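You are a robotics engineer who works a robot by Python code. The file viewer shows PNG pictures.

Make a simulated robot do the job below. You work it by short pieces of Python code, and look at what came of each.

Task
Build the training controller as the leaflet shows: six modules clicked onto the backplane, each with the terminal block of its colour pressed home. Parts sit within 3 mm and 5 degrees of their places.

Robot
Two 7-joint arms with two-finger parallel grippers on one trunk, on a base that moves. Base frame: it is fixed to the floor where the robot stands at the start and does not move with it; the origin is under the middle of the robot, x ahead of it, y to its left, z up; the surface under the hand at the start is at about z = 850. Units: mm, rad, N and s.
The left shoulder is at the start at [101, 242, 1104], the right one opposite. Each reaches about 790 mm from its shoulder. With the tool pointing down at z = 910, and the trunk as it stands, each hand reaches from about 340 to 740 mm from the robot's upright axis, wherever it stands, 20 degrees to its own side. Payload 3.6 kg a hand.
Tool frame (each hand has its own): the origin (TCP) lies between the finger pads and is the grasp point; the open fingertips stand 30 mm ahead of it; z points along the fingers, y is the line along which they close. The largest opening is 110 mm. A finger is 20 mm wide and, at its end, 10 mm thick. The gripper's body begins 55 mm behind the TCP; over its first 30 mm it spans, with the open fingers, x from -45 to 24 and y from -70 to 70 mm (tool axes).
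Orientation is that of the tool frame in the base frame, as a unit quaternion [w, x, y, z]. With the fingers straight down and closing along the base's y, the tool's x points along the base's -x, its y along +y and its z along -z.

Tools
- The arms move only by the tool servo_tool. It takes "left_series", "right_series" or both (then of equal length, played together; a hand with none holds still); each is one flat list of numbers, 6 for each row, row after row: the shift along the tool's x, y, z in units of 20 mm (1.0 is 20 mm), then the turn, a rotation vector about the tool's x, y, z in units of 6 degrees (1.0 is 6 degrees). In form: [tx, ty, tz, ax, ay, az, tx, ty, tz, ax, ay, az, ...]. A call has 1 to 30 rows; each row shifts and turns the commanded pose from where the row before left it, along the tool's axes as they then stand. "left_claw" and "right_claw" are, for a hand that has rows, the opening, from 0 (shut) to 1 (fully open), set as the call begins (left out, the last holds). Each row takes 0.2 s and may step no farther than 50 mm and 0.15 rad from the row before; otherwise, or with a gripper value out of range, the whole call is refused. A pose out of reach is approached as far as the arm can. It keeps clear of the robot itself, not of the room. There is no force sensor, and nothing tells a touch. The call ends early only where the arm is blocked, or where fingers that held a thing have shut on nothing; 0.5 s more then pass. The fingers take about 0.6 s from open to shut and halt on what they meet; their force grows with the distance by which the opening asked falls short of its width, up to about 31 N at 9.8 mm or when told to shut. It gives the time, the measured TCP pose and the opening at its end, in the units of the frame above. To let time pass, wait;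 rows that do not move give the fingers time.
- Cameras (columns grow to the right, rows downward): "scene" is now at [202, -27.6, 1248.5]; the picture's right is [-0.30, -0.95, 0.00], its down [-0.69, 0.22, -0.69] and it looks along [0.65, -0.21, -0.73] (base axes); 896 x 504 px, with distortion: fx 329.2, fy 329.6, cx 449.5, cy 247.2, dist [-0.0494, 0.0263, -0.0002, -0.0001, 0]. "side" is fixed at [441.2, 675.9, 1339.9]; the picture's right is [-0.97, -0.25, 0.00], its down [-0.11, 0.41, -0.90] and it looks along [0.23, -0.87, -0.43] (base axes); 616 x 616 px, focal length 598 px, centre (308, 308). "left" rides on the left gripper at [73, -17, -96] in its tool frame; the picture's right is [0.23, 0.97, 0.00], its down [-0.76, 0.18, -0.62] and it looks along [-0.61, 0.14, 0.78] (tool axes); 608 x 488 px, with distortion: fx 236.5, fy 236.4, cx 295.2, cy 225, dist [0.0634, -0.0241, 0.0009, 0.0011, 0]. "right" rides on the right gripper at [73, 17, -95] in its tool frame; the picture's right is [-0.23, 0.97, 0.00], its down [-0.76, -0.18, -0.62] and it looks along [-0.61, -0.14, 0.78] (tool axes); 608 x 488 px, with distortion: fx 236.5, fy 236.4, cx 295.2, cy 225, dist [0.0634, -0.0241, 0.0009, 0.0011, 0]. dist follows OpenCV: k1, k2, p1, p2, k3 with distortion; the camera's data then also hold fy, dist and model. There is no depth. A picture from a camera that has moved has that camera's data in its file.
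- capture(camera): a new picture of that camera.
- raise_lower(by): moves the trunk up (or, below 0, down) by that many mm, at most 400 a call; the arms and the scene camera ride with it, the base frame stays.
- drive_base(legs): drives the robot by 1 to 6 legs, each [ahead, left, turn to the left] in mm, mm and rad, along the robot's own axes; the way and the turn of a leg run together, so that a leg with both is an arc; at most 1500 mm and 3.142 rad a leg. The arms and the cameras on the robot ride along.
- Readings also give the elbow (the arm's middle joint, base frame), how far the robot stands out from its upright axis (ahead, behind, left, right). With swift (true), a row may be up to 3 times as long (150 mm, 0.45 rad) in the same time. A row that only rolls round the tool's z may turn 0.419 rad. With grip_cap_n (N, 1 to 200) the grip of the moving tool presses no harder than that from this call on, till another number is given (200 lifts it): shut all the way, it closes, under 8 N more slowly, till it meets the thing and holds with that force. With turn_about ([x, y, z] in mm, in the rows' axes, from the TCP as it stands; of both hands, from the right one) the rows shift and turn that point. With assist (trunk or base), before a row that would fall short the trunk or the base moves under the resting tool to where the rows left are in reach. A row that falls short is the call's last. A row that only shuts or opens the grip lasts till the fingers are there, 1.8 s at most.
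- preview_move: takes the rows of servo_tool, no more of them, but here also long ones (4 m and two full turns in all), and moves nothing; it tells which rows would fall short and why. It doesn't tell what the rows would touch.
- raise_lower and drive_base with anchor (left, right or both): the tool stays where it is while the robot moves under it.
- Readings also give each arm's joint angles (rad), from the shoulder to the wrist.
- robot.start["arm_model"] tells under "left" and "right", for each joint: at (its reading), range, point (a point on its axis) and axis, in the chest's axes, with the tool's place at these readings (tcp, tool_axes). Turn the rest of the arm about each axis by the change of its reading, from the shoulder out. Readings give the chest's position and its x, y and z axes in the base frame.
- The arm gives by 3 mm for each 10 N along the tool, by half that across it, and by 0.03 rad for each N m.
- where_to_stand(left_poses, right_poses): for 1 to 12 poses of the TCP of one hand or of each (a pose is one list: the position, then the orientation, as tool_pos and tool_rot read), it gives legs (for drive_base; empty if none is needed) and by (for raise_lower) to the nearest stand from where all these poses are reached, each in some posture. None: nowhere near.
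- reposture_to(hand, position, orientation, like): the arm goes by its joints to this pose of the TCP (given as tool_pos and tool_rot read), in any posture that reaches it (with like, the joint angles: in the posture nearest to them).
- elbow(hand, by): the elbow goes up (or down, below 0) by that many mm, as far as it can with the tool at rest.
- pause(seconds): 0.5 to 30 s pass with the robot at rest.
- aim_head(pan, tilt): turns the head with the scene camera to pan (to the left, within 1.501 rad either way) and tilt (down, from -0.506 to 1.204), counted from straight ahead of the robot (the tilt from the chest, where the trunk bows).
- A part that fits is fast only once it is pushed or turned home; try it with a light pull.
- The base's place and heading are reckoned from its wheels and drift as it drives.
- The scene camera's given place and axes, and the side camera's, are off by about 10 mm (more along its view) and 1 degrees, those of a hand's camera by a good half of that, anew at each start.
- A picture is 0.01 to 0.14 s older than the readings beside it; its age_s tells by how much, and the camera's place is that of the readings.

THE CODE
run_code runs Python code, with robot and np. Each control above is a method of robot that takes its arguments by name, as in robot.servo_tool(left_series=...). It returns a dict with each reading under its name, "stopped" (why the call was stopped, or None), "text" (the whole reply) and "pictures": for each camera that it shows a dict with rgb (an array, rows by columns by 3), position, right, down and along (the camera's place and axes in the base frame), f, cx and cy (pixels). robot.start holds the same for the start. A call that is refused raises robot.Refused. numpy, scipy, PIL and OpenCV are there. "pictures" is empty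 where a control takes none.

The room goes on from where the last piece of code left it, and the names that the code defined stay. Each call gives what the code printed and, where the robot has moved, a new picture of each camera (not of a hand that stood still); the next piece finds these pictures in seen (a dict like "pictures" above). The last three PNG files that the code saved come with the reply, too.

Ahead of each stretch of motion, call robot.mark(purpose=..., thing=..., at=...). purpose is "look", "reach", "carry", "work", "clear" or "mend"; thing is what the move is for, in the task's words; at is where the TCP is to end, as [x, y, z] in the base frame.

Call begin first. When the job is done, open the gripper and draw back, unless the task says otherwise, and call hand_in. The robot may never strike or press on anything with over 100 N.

Request:
begin()

```text
The code runs in /workdir/runs/start0.
t: 0.0
left_tool_pos: [389.4, 132.1, 1114.2]
left_tool_rot: [0.0, 0.0, 1.0, 0.0]
left_grip_width: 109.9
left_joint angles: [2.532, 0.651, -1.717, 2.028, 2.861, -1.951, 1.979]
left_elbow: [301.2, 407.2, 1276.7]
right_tool_pos: [365.1, -271.5, 1158.2]
right_tool_rot: [0.0, 0.001, 1.0, 0.0]
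right_grip_width: 109.9
right_joint angles: [2.594, 1.052, -1.623, 2.054, -1.885, 2.503, -3.011]
right_elbow: [228.8, -497.3, 1234.3]
trunk travel left (down, up): [-221.0, 542.0]
robot x, y, heading: [-0.6, 0.1, -0.007]
stands out: [446.0, 270.0, 472.0, 564.0]
chest position: [82.6, -0.8, 1107.7]
chest axes: [[0.9737, 0.0, -0.2277], [0.0, 1.0, 0.0001], [0.2277, -0.0001, 0.9737]]
head pan, tilt: [-0.309, 0.813]
at 0 s; pictures: scene, right, left, side
```

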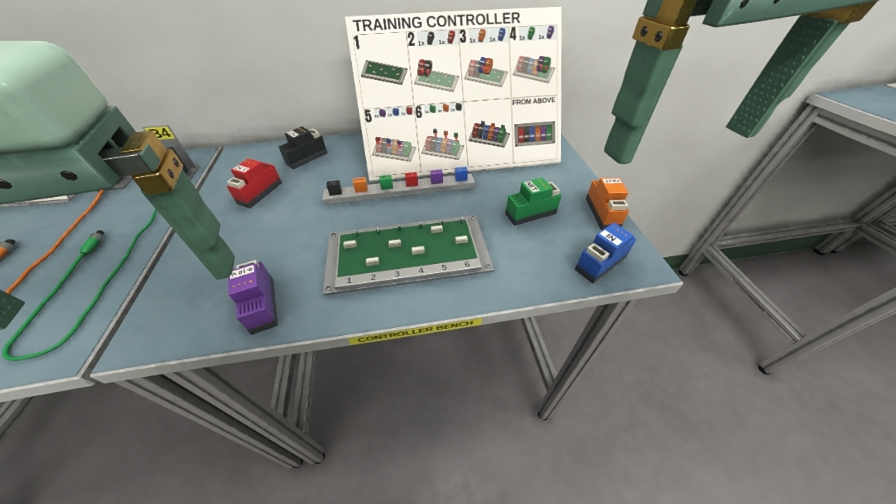

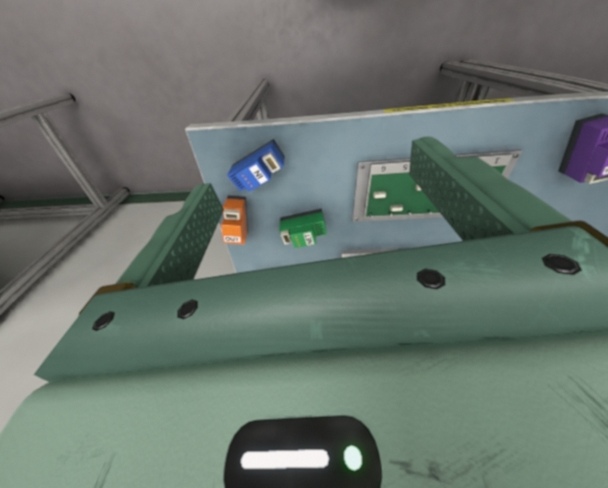

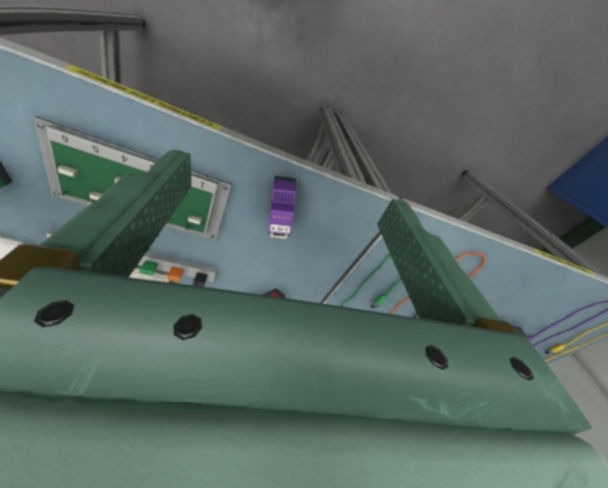

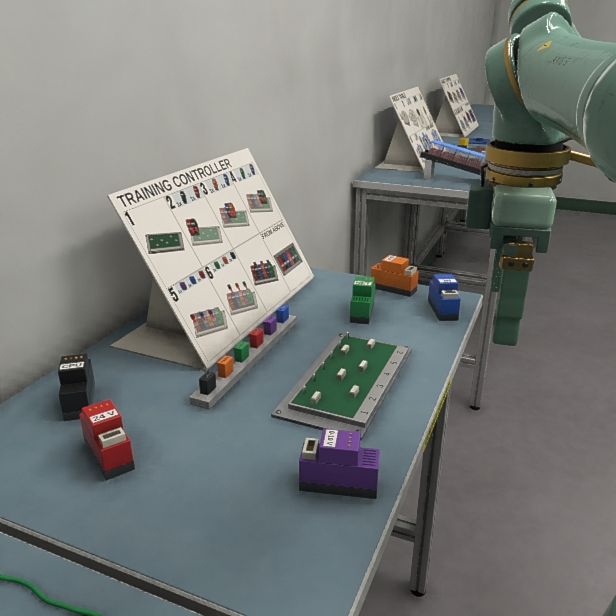

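```python
from PIL import Image
import cv2, os
print(robot.start.keys())
P=robot.start['pictures']
for k,v in P.items():
    print(k,{a:b for a,b in v.items() if a!='rgb'})
def crop(p,box,s,name):
    im=Image.fromarray(p['rgb'] if isinstance(p,dict) else p).crop(box)
    im=im.resize((int(im.width*s),int(im.height*s)),Image.LANCZOS); im.save(name)
crop(P['scene'],(335,0,575,200),5,'a.png')
crop(P['side'],(100,140,330,380),5,'b.png')
print(robot.start['arm_model'])
print([m for m in dir(robot) if not m.startswith('_')])
```

```text
dict_keys(['stopped', 'text', 't', 'left_tool_pos', 'left_tool_rot', 'left_grip_width', 'left_joint angles', 'left_elbow', 'right_tool_pos', 'right_tool_rot', 'right_grip_width', 'right_joint angles', 'right_elbow', 'trunk travel left (down, up)', 'robot x, y, heading', 'stands out', 'chest position', 'chest axes', 'head pan, tilt', 'pictures', 'arm_model'])
scene {'position': array([ 202. ,  -27.6, 1248.5]), 'right': array([-3.043e-01, -9.526e-01,  1.000e-04]), 'down': array([-0.6929,  0.2213, -0.6862]), 'along': array([ 0.6536, -0.2088, -0.7274]), 'f': 329.2, 'cx': 449.5, 'cy': 247.2, 'fy': 329.6, 'dist': array([-0.0494,  0.0263, -0.0002, -0.0001,  0.    ]), 'model': 'radial', 'age_s': 0.053}
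right {'position': array([ 293.1, -253.7, 1253.3]), 'right': array([ 2.273e-01,  9.738e-01, -7.000e-04]), 'down': array([ 0.7625, -0.1775,  0.6222]), 'along': array([ 0.6058, -0.142 , -0.7829]), 'f': 236.5, 'cx': 295.2, 'cy': 225.0, 'fy': 236.4, 'dist': array([ 0.0634, -0.0241,  0.0009,  0.0011,  0.    ]), 'model': 'radial', 'age_s': 0.033}
left {'position': array([ 316.3,  115.3, 1209.5]), 'right': array([-2.267e-01,  9.740e-01,  8.000e-04]), 'down': array([0.762 , 0.1769, 0.623 ]), 'along': array([ 0.6066,  0.1419, -0.7823]), 'f': 236.5, 'cx': 295.2, 'cy': 225.0, 'fy': 236.4, 'dist': array([ 0.0634, -0.0241,  0.0009,  0.0011,  0.    ]), 'model': 'radial', 'age_s': 0.023}
side {'position': array([ 441.2,  675.9, 1339.9]), 'right': array([-0.9681, -0.2506,  0.    ]), 'down': array([-0.1074,  0.4149, -0.9035]), 'along': array([ 0.2264, -0.8747, -0.4285]), 'f': 597.9, 'cx': 308.0, 'cy': 308.0, 'age_s': 0.096}
{'left': {'at': [2.53317, 0.65101, -1.71723, 2.0272, 2.8599, -1.95163, 1.97903], 'range': [[-1.15192, 2.96706], [-0.40143, 2.56563], [-2.56563, 2.56563], [0.03491, 2.51327], [-2.86234, 2.86234], [-2.86234, 2.86234], [-3.00197, 3.00197]], 'point': [[19.4, 173.8, 0.2], [19.4, 241.8, 0.1], [61.9, 298.5, 61.3], [174.6, 407.9, 215.8], [212.2, 323.9, 245.4], [254.2, 133.3, 260.9], [266.7, 133.3, 207.4]], 'axis': [[0.0, -1.0, 0.0001], [-0.8209, 0.0001, 0.5711], [-0.4543, -0.606, -0.6529], [0.7616, 0.116, -0.6376], [-0.2145, 0.9735, -0.0792], [-0.888, 0.343, 0.3063], [-0.2275, -0.0002, 0.9738]], 'slides': [False, False, False, False, False, False, False], 'tcp': [297.4, 133.3, 75.9], 'tool_axes': [[-0.9738, -0.0008, -0.2275], [-0.0008, 1.0, 0.0], [0.2275, 0.0002, -0.9738]]}, 'right': {'at': [2.59373, 1.05296, -1.62228, 2.05478, -1.88408, 2.50245, -3.00999], 'range': [[-1.15192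, 2.96706], [-0.40143, 2.56563], [-2.56563, 2.56563], [0.03491, 2.51327], [-2.86234, 2.86234], [-2.86234, 2.86234], [-3.00197, 3.00197]], 'point': [[19.4, -173.6, 0.2], [19.4, -241.6, 0.2], [43.5, -323.0, 39.8], [114.2, -498.3, 152.9], [156.9, -436.4, 213.6], [219.4, -271.5, 298.9], [231.9, -271.5, 245.3]], 'axis': [[0.0, -1.0, 0.0001], [0.8539, 0.0, -0.5204], [0.2576, -0.8688, 0.4228], [-0.8295, 0.0256, 0.558], [0.3188, 0.842, 0.4353], [0.003, 0.8583, -0.5132], [0.2275, -0.0003, -0.9738]], 'slides': [False, False, False, False, False, False, False], 'tcp': [262.6, -271.6, 113.9], 'tool_axes': [[-0.9738, -0.0002, -0.2275], [-0.0001, 1.0, -0.0004], [0.2275, -0.0003, -0.9738]]}}
['Refused', 'start']
at 0 s; pictures: a.png, b.png
```

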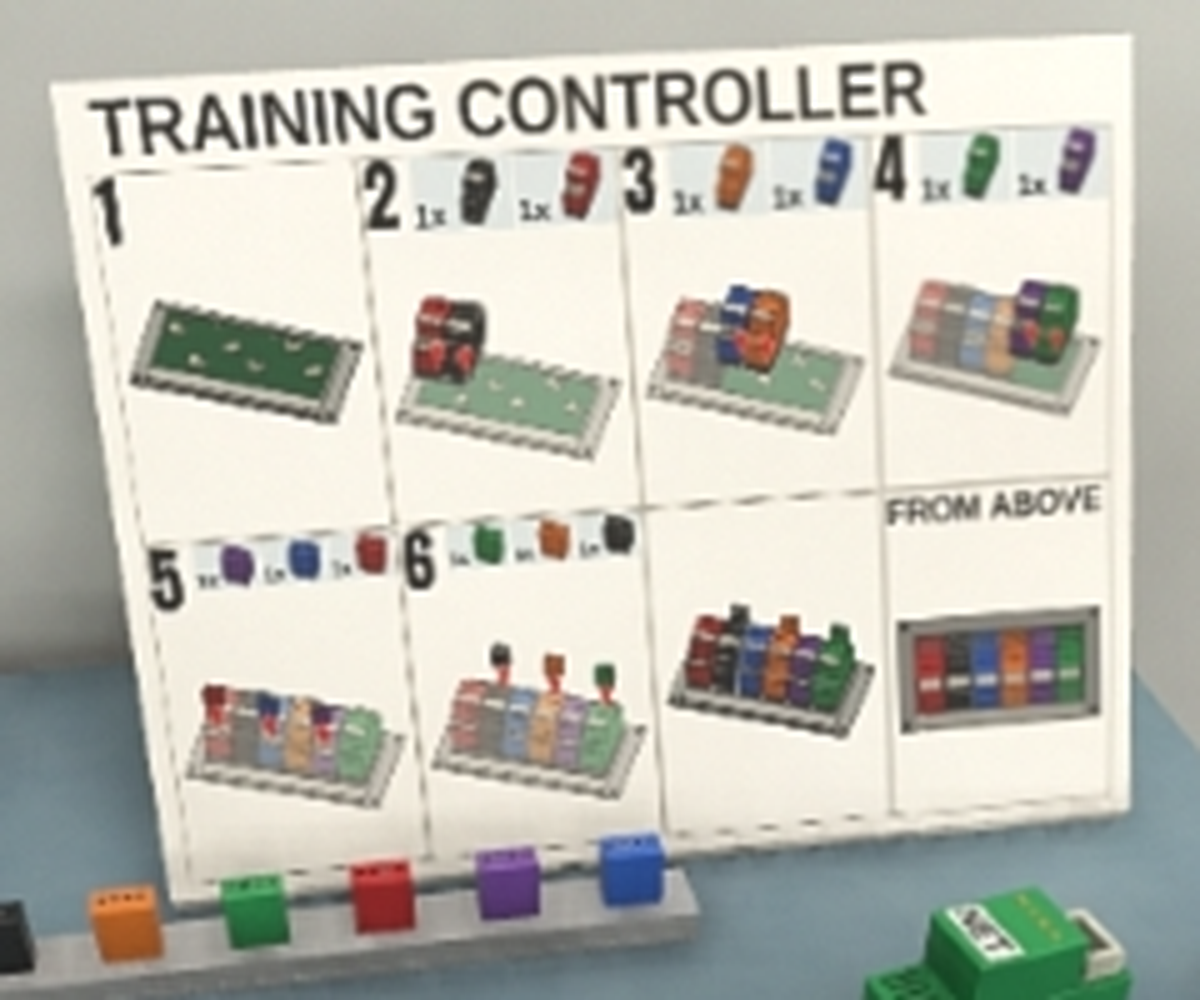

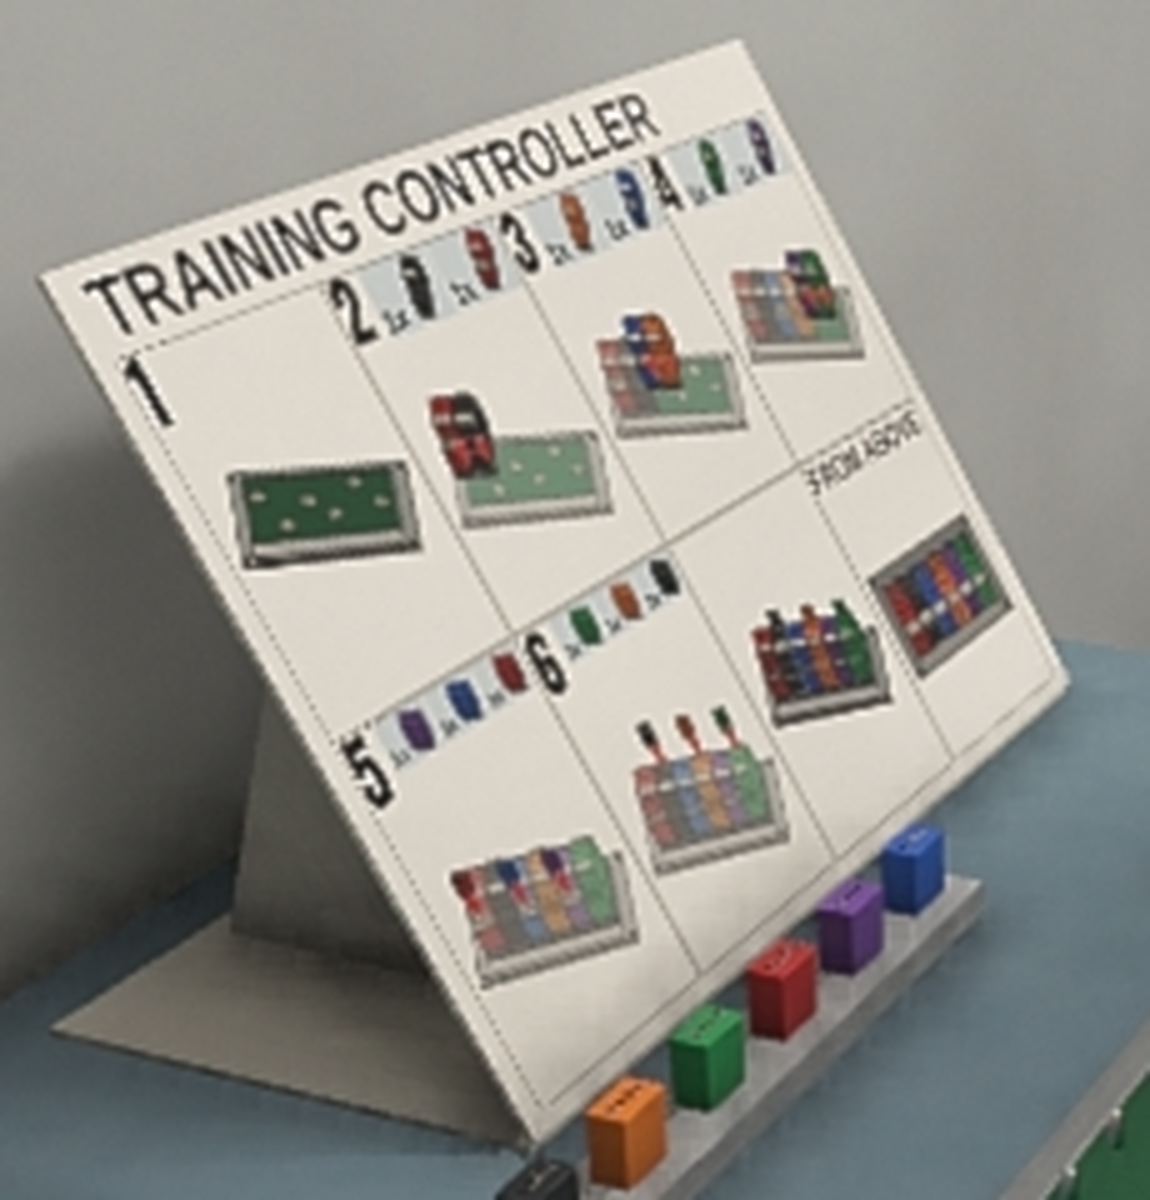

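```python
def avgcap(cam,n=6):
    ims=[];
    for i in range(n):
        r=robot.capture(camera=cam); p=r['pictures'][cam]; ims.append(p['rgb'].astype(float))
    q=dict(p); q['rgb']=np.clip(np.mean(ims,0)+.5,0,255).astype(np.uint8); q['sd']=np.std(ims,0).mean()
    return q
S0=avgcap('scene'); D0=avgcap('side'); L0=avgcap('left'); R0=avgcap('right')
print(S0['sd'],D0['sd'],L0['sd'],R0['sd'])
crop(S0,(365,100,565,175),8,'a.png')
crop(S0,(355,25,565,105),8,'b.png')
crop(S0,(210,110,650,340),3.6,'c.png')
```

```text
0.6695232572126351 0.6632202300111946 3.2892183791720973 8.551467261138775
at 0 s; pictures: a.png, b.png, c.png
```

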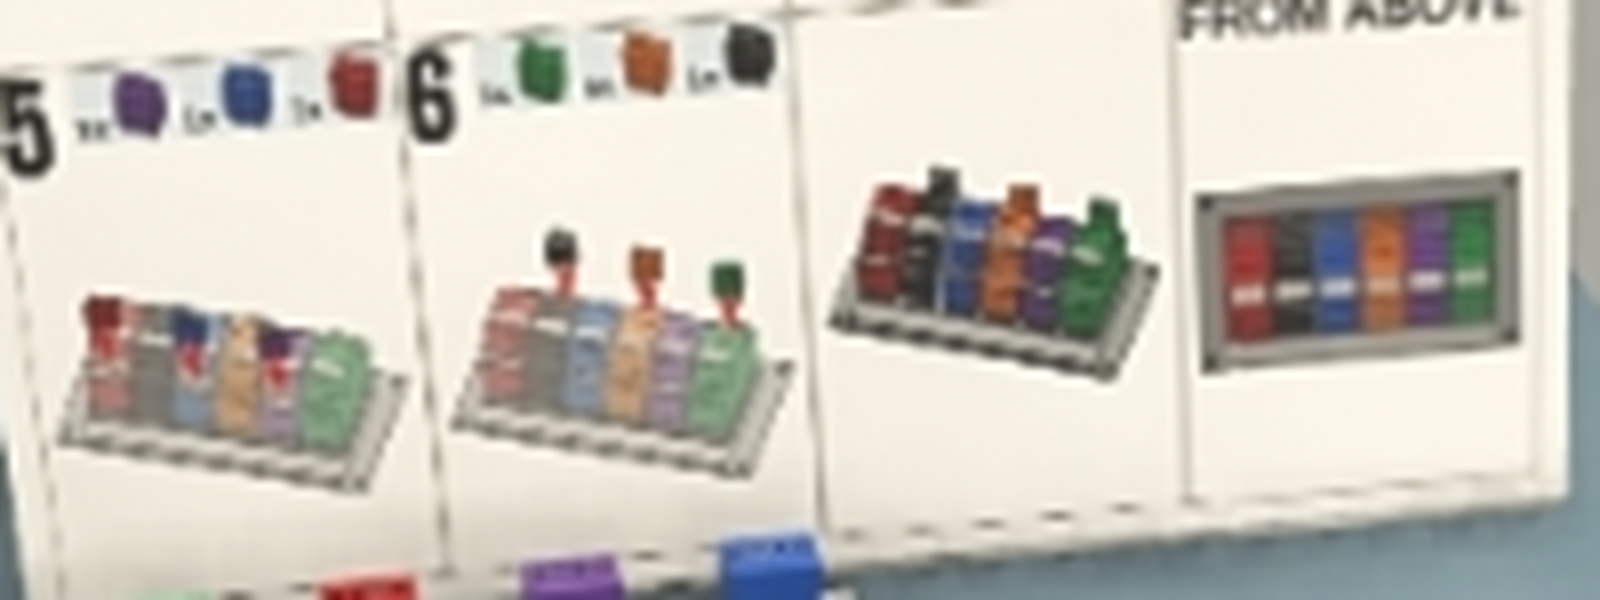

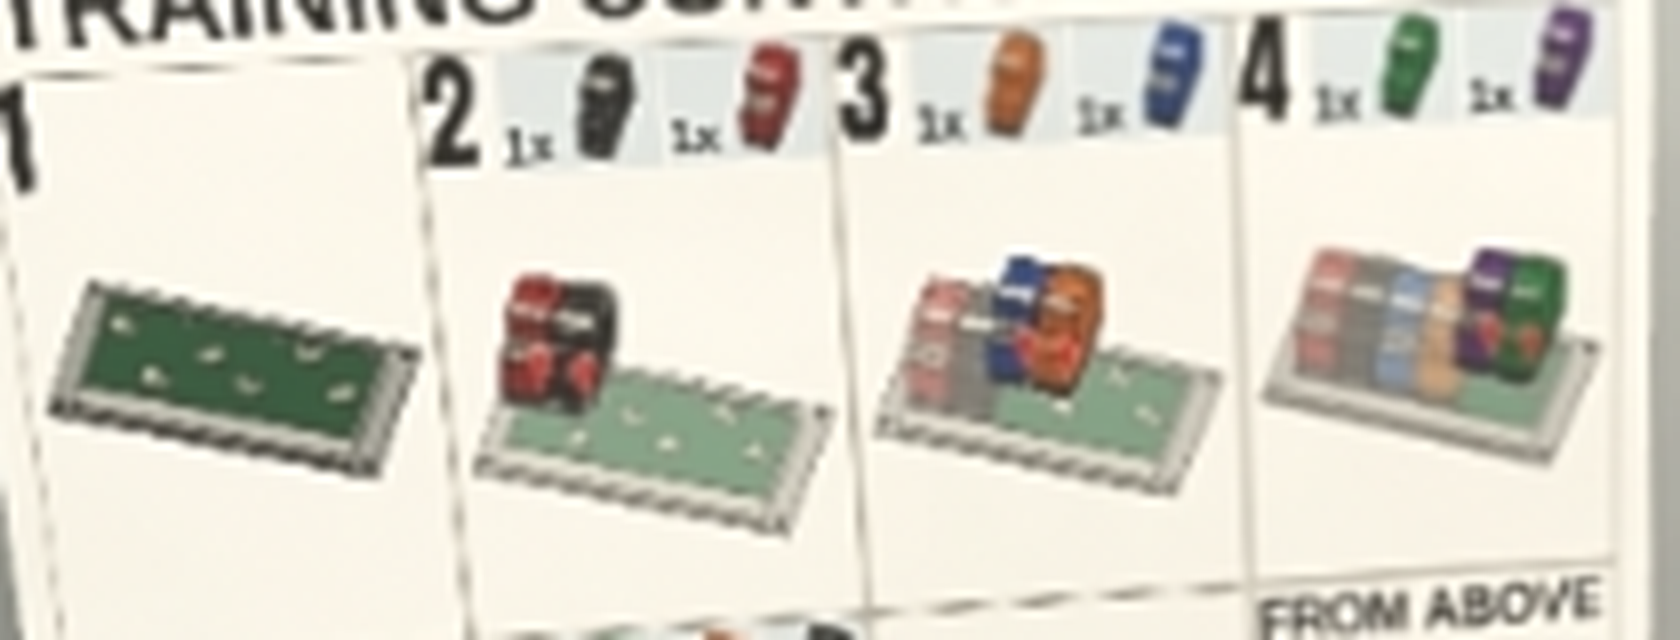

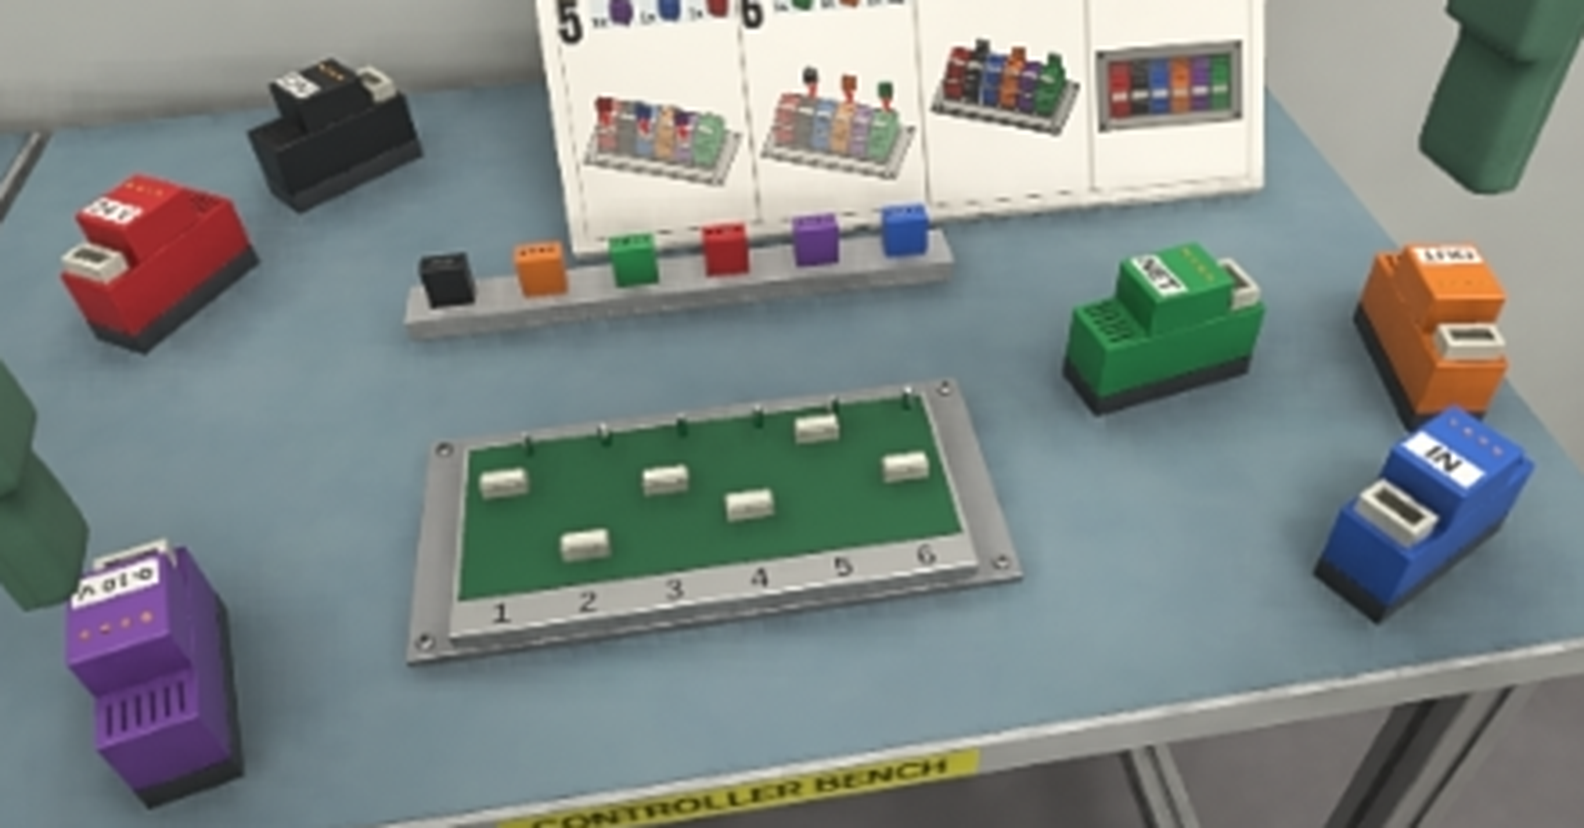

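```python
crop(D0,(40,240,490,510),3.6,'a.png')
crop(L0,(0,90,330,320),4.5,'b.png')
crop(R0,(200,100,608,290),4,'c.png')
```

```text
at 0 s; pictures: a.png, b.png, c.png
```

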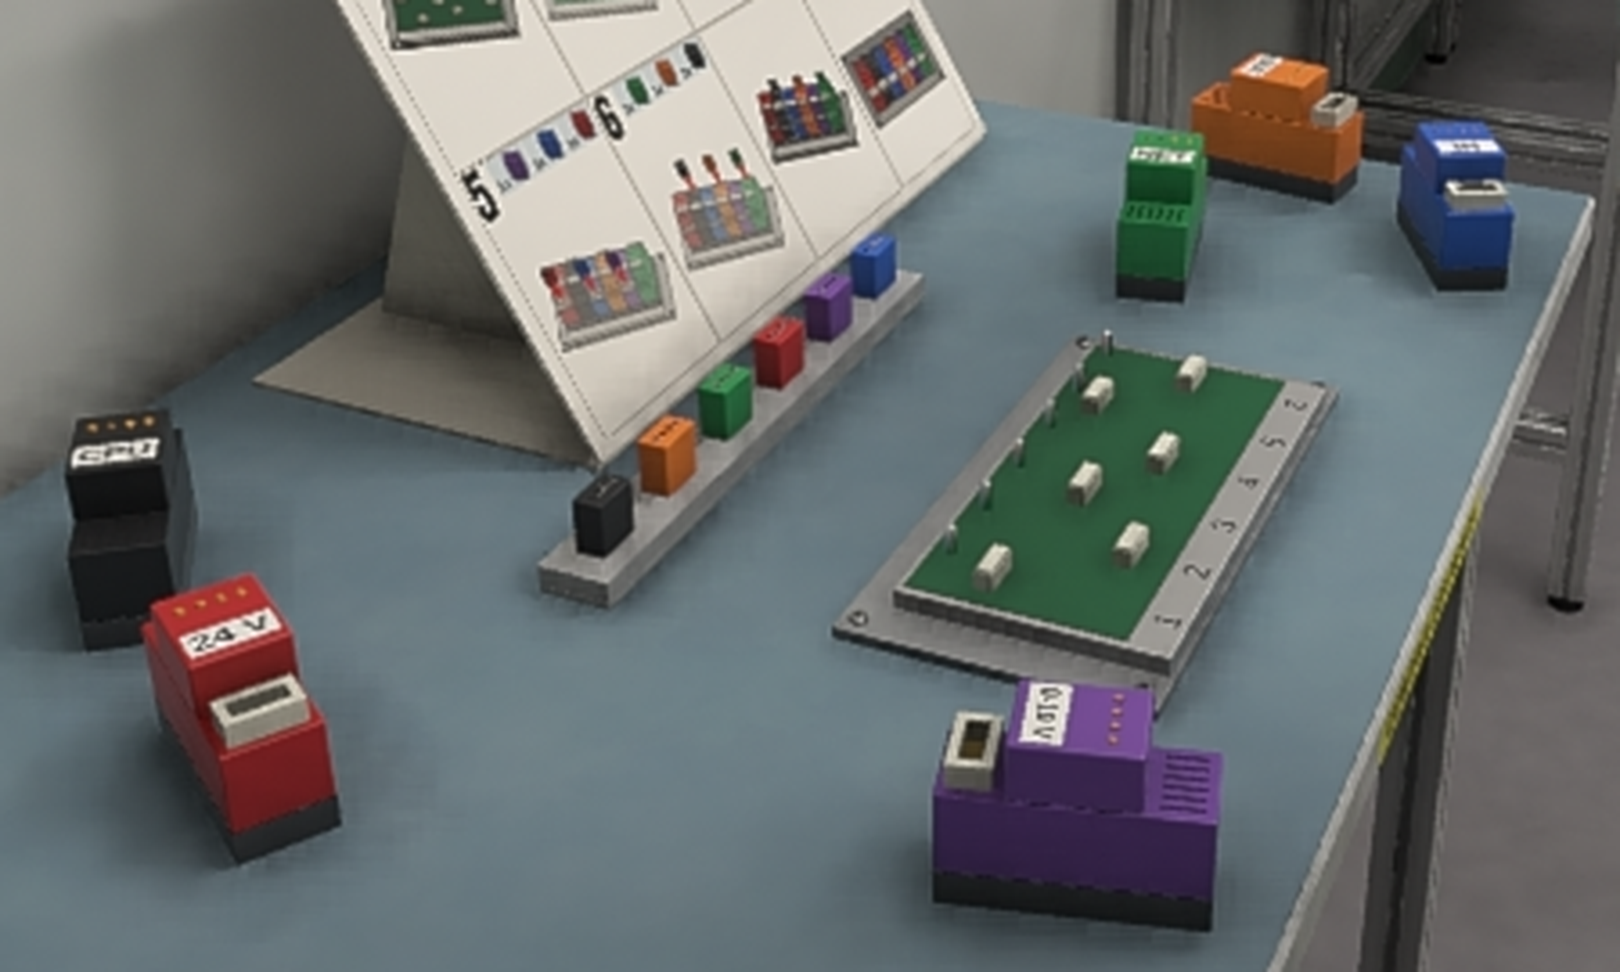

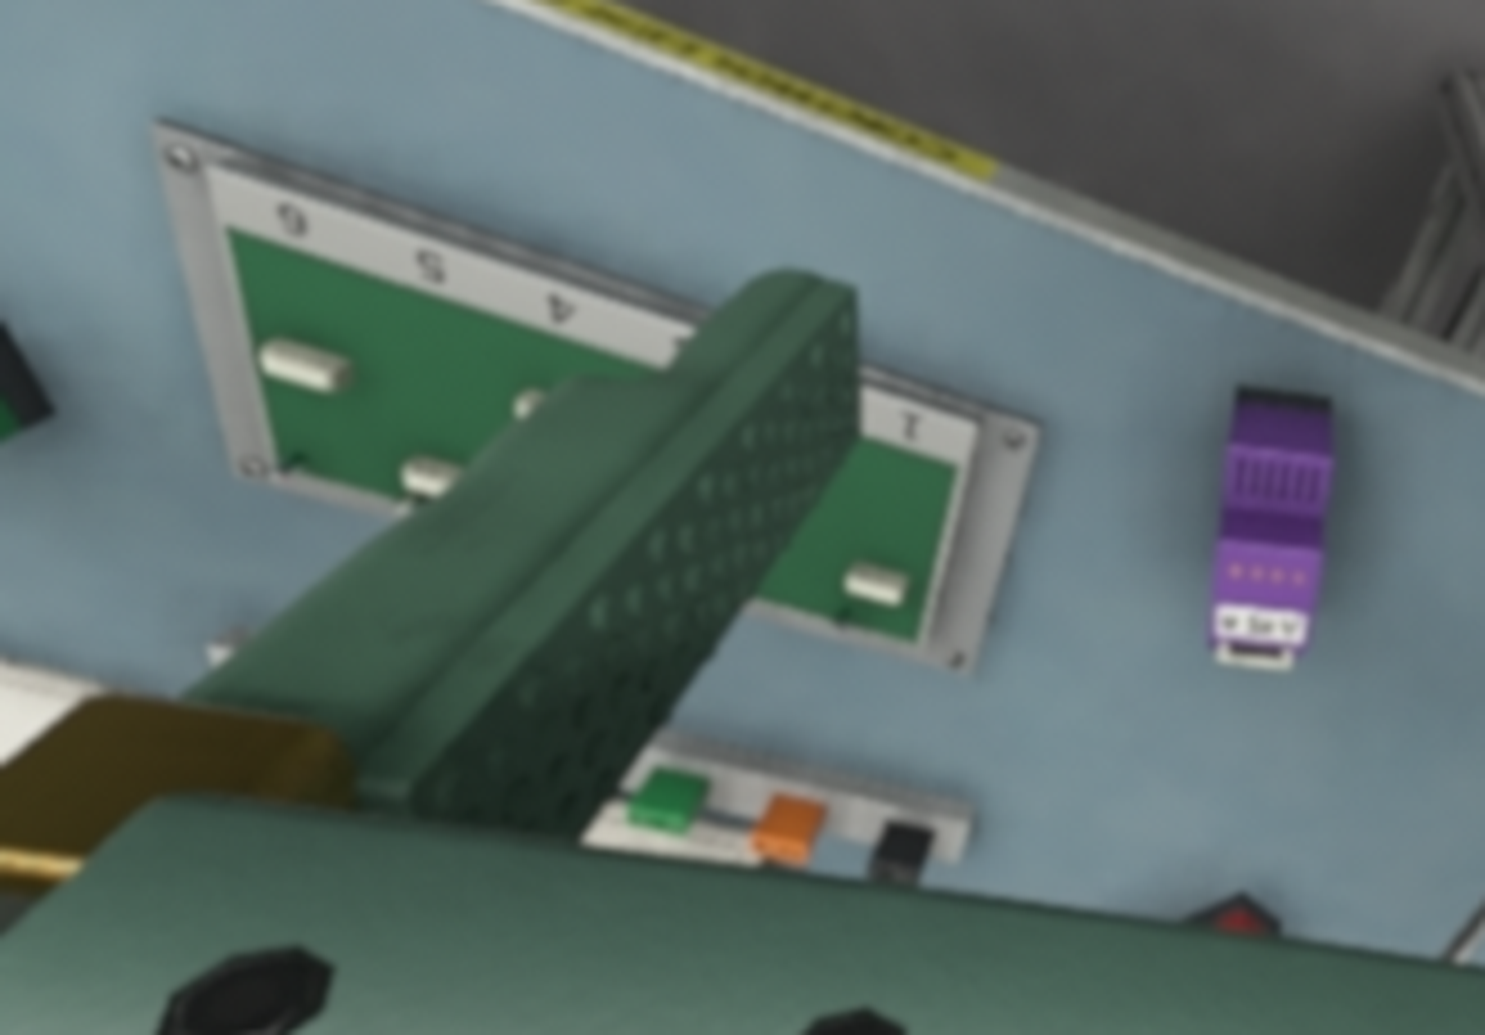

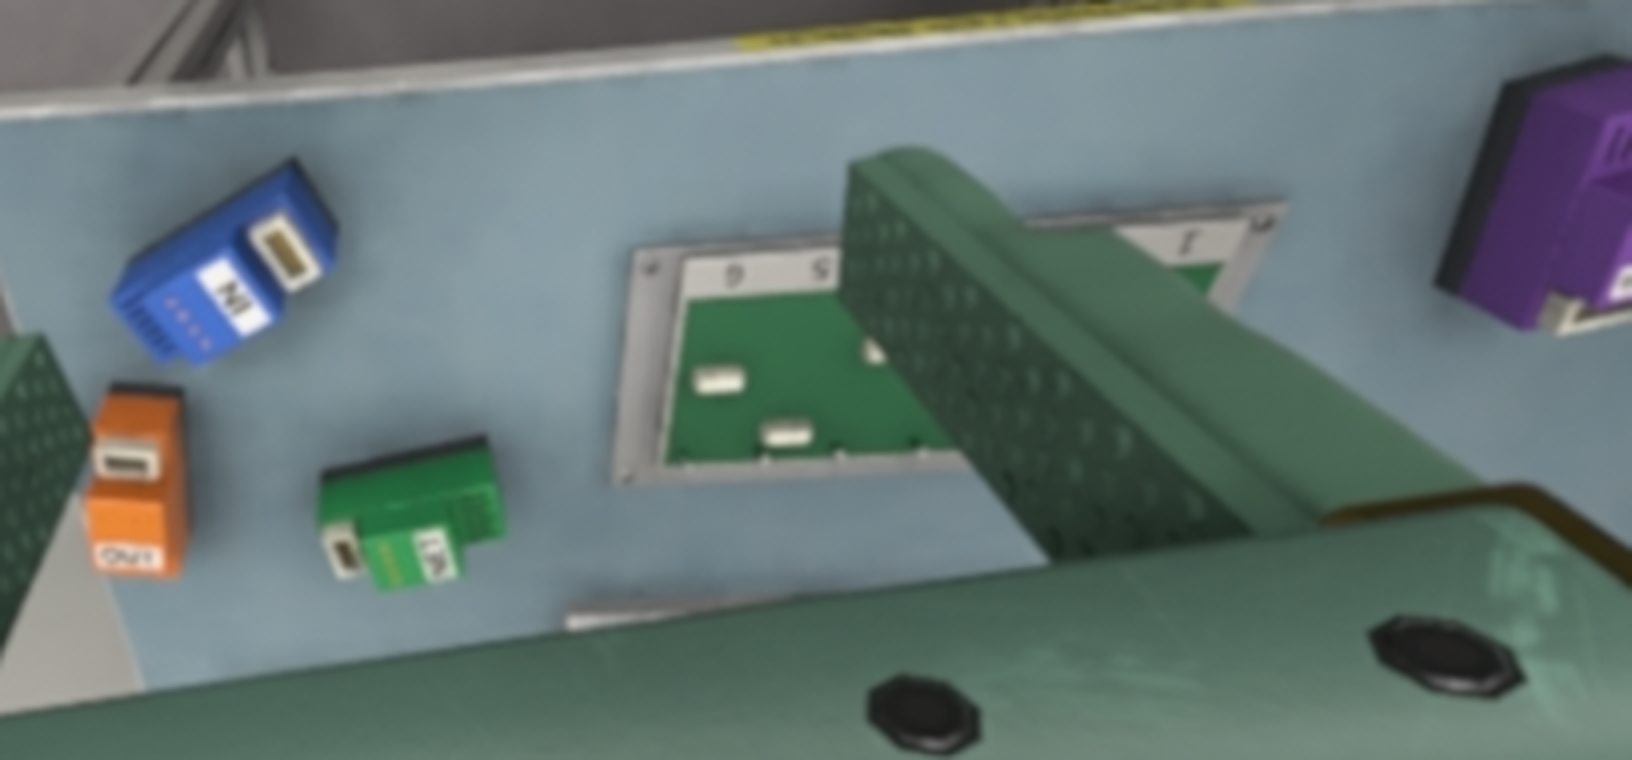

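```python
from scipy.spatial.transform import Rotation as Rot
from scipy.optimize import least_squares
np.set_printoptions(precision=2,suppress=True,linewidth=160)
def camR(p):
    M=np.stack([p['right'],p['down'],p['along']],1); U,_,Vt=np.linalg.svd(M); return U@Vt
def mkcam(p,c=np.zeros(6)):
    R=camR(p)
    return dict(R=R@Rot.from_rotvec(c[3:]).as_matrix(),t=np.array(p['position'])+R@c[:3],fx=p['f'],fy=p.get('fy',p['f']),cx=p['cx'],cy=p['cy'],d=np.array(p.get('dist',np.zeros(5))))
def proj(C,X):
    X=np.atleast_2d(X); q=(X-C['t'])@C['R']; x=q[:,0]/q[:,2]; y=q[:,1]/q[:,2]
    k1,k2,p1,p2,k3=C['d']; r2=x*x+y*y; g=1+k1*r2+k2*r2*r2+k3*r2**3
    xd=x*g+2*p1*x*y+p2*(r2+2*x*x); yd=y*g+p1*(r2+2*y*y)+2*p2*x*y
    return np.stack([C['fx']*xd+C['cx'],C['fy']*yd+C['cy']],1)
def ray(C,uv):
    K=np.array([[C['fx'],0,C['cx']],[0,C['fy'],C['cy']],[0,0,1]])
    n=cv2.undistortPointsIter(np.array(uv,float).reshape(-1,1,2),K,C['d'],None,None,(3,50,1e-9)).reshape(2)
    d=C['R']@np.array([n[0],n[1],1]); return d/np.linalg.norm(d)
def onz(C,uv,z):
    d=ray(C,uv); return C['t']+d*(z-C['t'][2])/d[2]
def tri(obs):
    A=np.zeros((3,3)); b=np.zeros(3)
    for C,uv in obs:
        d=ray(C,uv); M=np.eye(3)-np.outer(d,d); A+=M; b+=M@C['t']
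    return np.linalg.solve(A,b)
s=lambda x,y:(210+x/3.6,110+y/3.6); d=lambda x,y:(40+x/3.6,240+y/3.6); l=lambda x,y:(x/4.5,90+y/4.5); r=lambda x,y:(200+x/4,100+y/4)
OBS={
'sFL':dict(S=s(425,642),L=l(1013,439),R=r(1263,222)),
'sFR':dict(S=s(1002,563),L=l(180,158),R=r(650,267)),
'sBL':dict(S=s(444,450),D=d(857,618),L=l(957,659)),
'sBR':dict(S=s(944,388),D=d(1083,342),L=l(253,467),R=r(627,476)),
'gFL':dict(S=s(459,600),D=d(1128,638),L=l(958,467),R=r(1225,263)),
'gFR':dict(S=s(962,534),D=d(1285,380),L=l(226,226),R=r(688,299)),
'gBL':dict(S=s(468,449),D=d(906,585),L=l(917,643)),
'gBR':dict(S=s(924,394),D=d(1098,346),R=r(664,466)),
'c1':dict(S=s(504,477),D=d(994,556),L=l(875,588)),
'c6':dict(S=s(905,460),D=d(1192,363),L=l(300,368),R=r(718,384)),
'c5':dict(S=s(817,422),D=d(1099,385),R=r(786,437)),
'n1':dict(S=s(501,613),D=d(1168,622),L=l(910,427),R=r(1188,242)),
'n6':dict(S=s(927,554),D=d(1295,404),L=l(291,219),R=r(734,275)),
'lblue':dict(S=s(1443,460),D=d(1466,147),R=r(232,298)),
'lgreen':dict(S=s(1158,275),D=d(1163,154),R=r(436,554)),
'lorange':dict(S=s(1449,255),D=d(1262,66),R=r(129,556)),
'lpurple':dict(S=s(116,583),D=d(1046,713),L=l(1260,625)),
'lred':dict(S=s(110,208),D=d(228,634)),
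'lblack':dict(S=s(295,84),D=d(115,451)),
'tblack':dict(S=s(444,261),D=d(604,488)),
'torange':dict(S=s(538,250),D=d(668,430),L=l(783,850)),
'tgreen':dict(S=s(632,241),D=d(726,376),L=l(660,818)),
'tred':dict(S=s(725,231),D=d(779,328)),
'tpurple':dict(S=s(815,221),D=d(829,284)),
'tblue':dict(S=s(905,211),D=d(874,243)),
}
V0=dict(S=S0,D=D0,L=L0,R=R0)
names=list(OBS); X0=np.array([tri([(mkcam(V0[c]),uv) for c,uv in OBS[n].items()]) for n in names])
sig=dict(S=[7,7,12,.012,.012,.012],D=[7,7,12,.012,.012,.012],L=[4,4,6,.007,.007,.007],R=[4,4,6,.007,.007,.007])
def res(x):
    cs={c:mkcam(V0[c],x[6*i:6*i+6]) for i,c in enumerate('SDLR')}; X=x[24:].reshape(-1,3); o=[]
    for n,Xi in zip(names,X):
        for c,uv in OBS[n].items(): o+=list((proj(cs[c],Xi)[0]-uv)/0.5)
    for i,c in enumerate('SDLR'): o+=list(x[6*i:6*i+6]/sig[c])
    return np.array(o)
f=least_squares(res,np.r_[np.zeros(24),X0.ravel()],x_scale='jac')
print(np.sqrt(np.mean(f.fun**2)))
CAL={c:f.x[6*i:6*i+6].copy() for i,c in enumerate('SDLR')}
for c in CAL: print(c,CAL[c][:3],np.degrees(CAL[c][3:]))
PT=dict(zip(names,f.x[24:].reshape(-1,3)))
for n,a in zip(names,X0): print(n,PT[n],a)
```

```text
0.45963033038286616
S [ 2.82 -9.17 -8.1 ] [-0.39 -0.01  1.08]
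D [ 1.73 -1.42 -0.31] [ 0.1   0.46 -0.08]
L [ 1.77 -2.1   4.13] [-0.18  0.2  -0.18]
R [ 0.09 -0.11  0.94] [-0.08 -0.24 -0.21]
sFL [527.96  53.19 871.31] [522.61  51.64 875.15]
sFR [ 489.77 -184.28  872.  ] [ 485.03 -181.73  877.85]
sBL [639.69  36.02 870.83] [645.64  34.4  862.25]
sBR [ 600.87 -201.35  872.04] [ 604.57 -201.03  868.31]
gFL [537.48  36.6  880.76] [539.71  37.27 876.83]
gFR [ 503.88 -171.15  880.67] [ 506.46 -170.85  877.63]
gBL [624.42  23.55 880.79] [630.27  21.71 872.53]
gBR [ 591.41 -185.49  879.8 ] [ 597.78 -182.84  872.99]
c1 [593.47   9.61 888.78] [598.99   7.47 880.42]
c6 [ 544.77 -160.35  888.36] [ 547.53 -160.17  885.27]
c5 [ 580.7  -131.11  888.92] [ 586.22 -127.92  882.37]
n1 [525.45  20.95 879.71] [527.6   21.45 875.91]
n6 [ 497.59 -152.59  880.27] [ 500.03 -152.27  877.23]
lblue [ 437.94 -346.14  929.17] [ 444.64 -347.33  920.94]
lgreen [ 581.39 -296.84  929.39] [ 589.57 -296.21  921.65]
lorange [ 549.98 -433.85  929.76] [ 559.71 -437.03  920.9 ]
lpurple [544.49 148.16 928.84] [548.73 147.67 920.17]
lred [809.09 175.09 929.89] [812.76 180.05 921.46]
lblack [911.18  83.91 930.3 ] [915.42  90.48 923.07]
tblack [746.22  19.35 901.47] [751.58  23.09 893.38]
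torange [738.36 -27.42 902.19] [745.33 -28.48 895.26]
tgreen [730.55 -75.75 901.49] [737.42 -77.37 894.71]
tred [ 723.34 -124.1   901.46] [ 730.27 -120.86  893.96]
tpurple [ 714.98 -170.97  901.95] [ 722.5  -168.02  894.65]
tblue [ 707.47 -218.78  902.02] [ 715.57 -216.15  894.89]
at 0 s; pictures: none, as the robot has not moved
```

```python
def gridcrop(p,box,s,name=None,step=10,draw=None):
    img=p['rgb'] if isinstance(p,dict) else p
    im=np.array(Image.fromarray(img).crop(box).resize((int((box[2]-box[0])*s),int((box[3]-box[1])*s)),Image.BICUBIC)).copy()
    if draw: draw(im,lambda uv:(np.asarray(uv)-np.array(box[:2]))*s)
    if name: Image.fromarray(im).save(name)
    return im
def tile(ims,name,cols=3):
    h=max(i.shape[0] for i in ims); w=max(i.shape[1] for i in ims); rows=(len(ims)+cols-1)//cols
    T=np.zeros((rows*h,cols*w,3),np.uint8)
    for k,i in enumerate(ims): T[k//cols*h:k//cols*h+i.shape[0],k%cols*w:k%cols*w+i.shape[1]]=i
    Image.fromarray(T).save(name)
gridcrop(D0,(290,420,390,505),12,'a.png')
gridcrop(D0,(70,390,145,485),12,'b.png')
gridcrop(D0,(265,325,420,440),9,'c.png')
cS=mkcam(S0,CAL['S']); cD=mkcam(D0,CAL['D'])
for uv in [(92,374),(683,282),(563,137),(225,147)]: print(onz(cS,uv,868))
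print('leaflet',tri([(cS,(345,17)),(cD,(108,195))]),tri([(cS,(561.5,7)),(cD,(248,148))]),tri([(cS,(561,162)),(cD,(314,276))]),tri([(cS,(370,180)),(cD,(207,368))]))
```

```text
[492.7  342.51 868.  ]
[ 368.53 -448.45  868.  ]
[ 800.69 -510.21  868.  ]
[1033.48  259.16  868.  ]
leaflet [ 921.62  -71.96 1120.77] [ 850.27 -471.02 1120.11] [ 706.55 -445.88  870.34] [778.01 -48.11 869.47]
at 0 s; pictures: a.png, b.png, c.png
```

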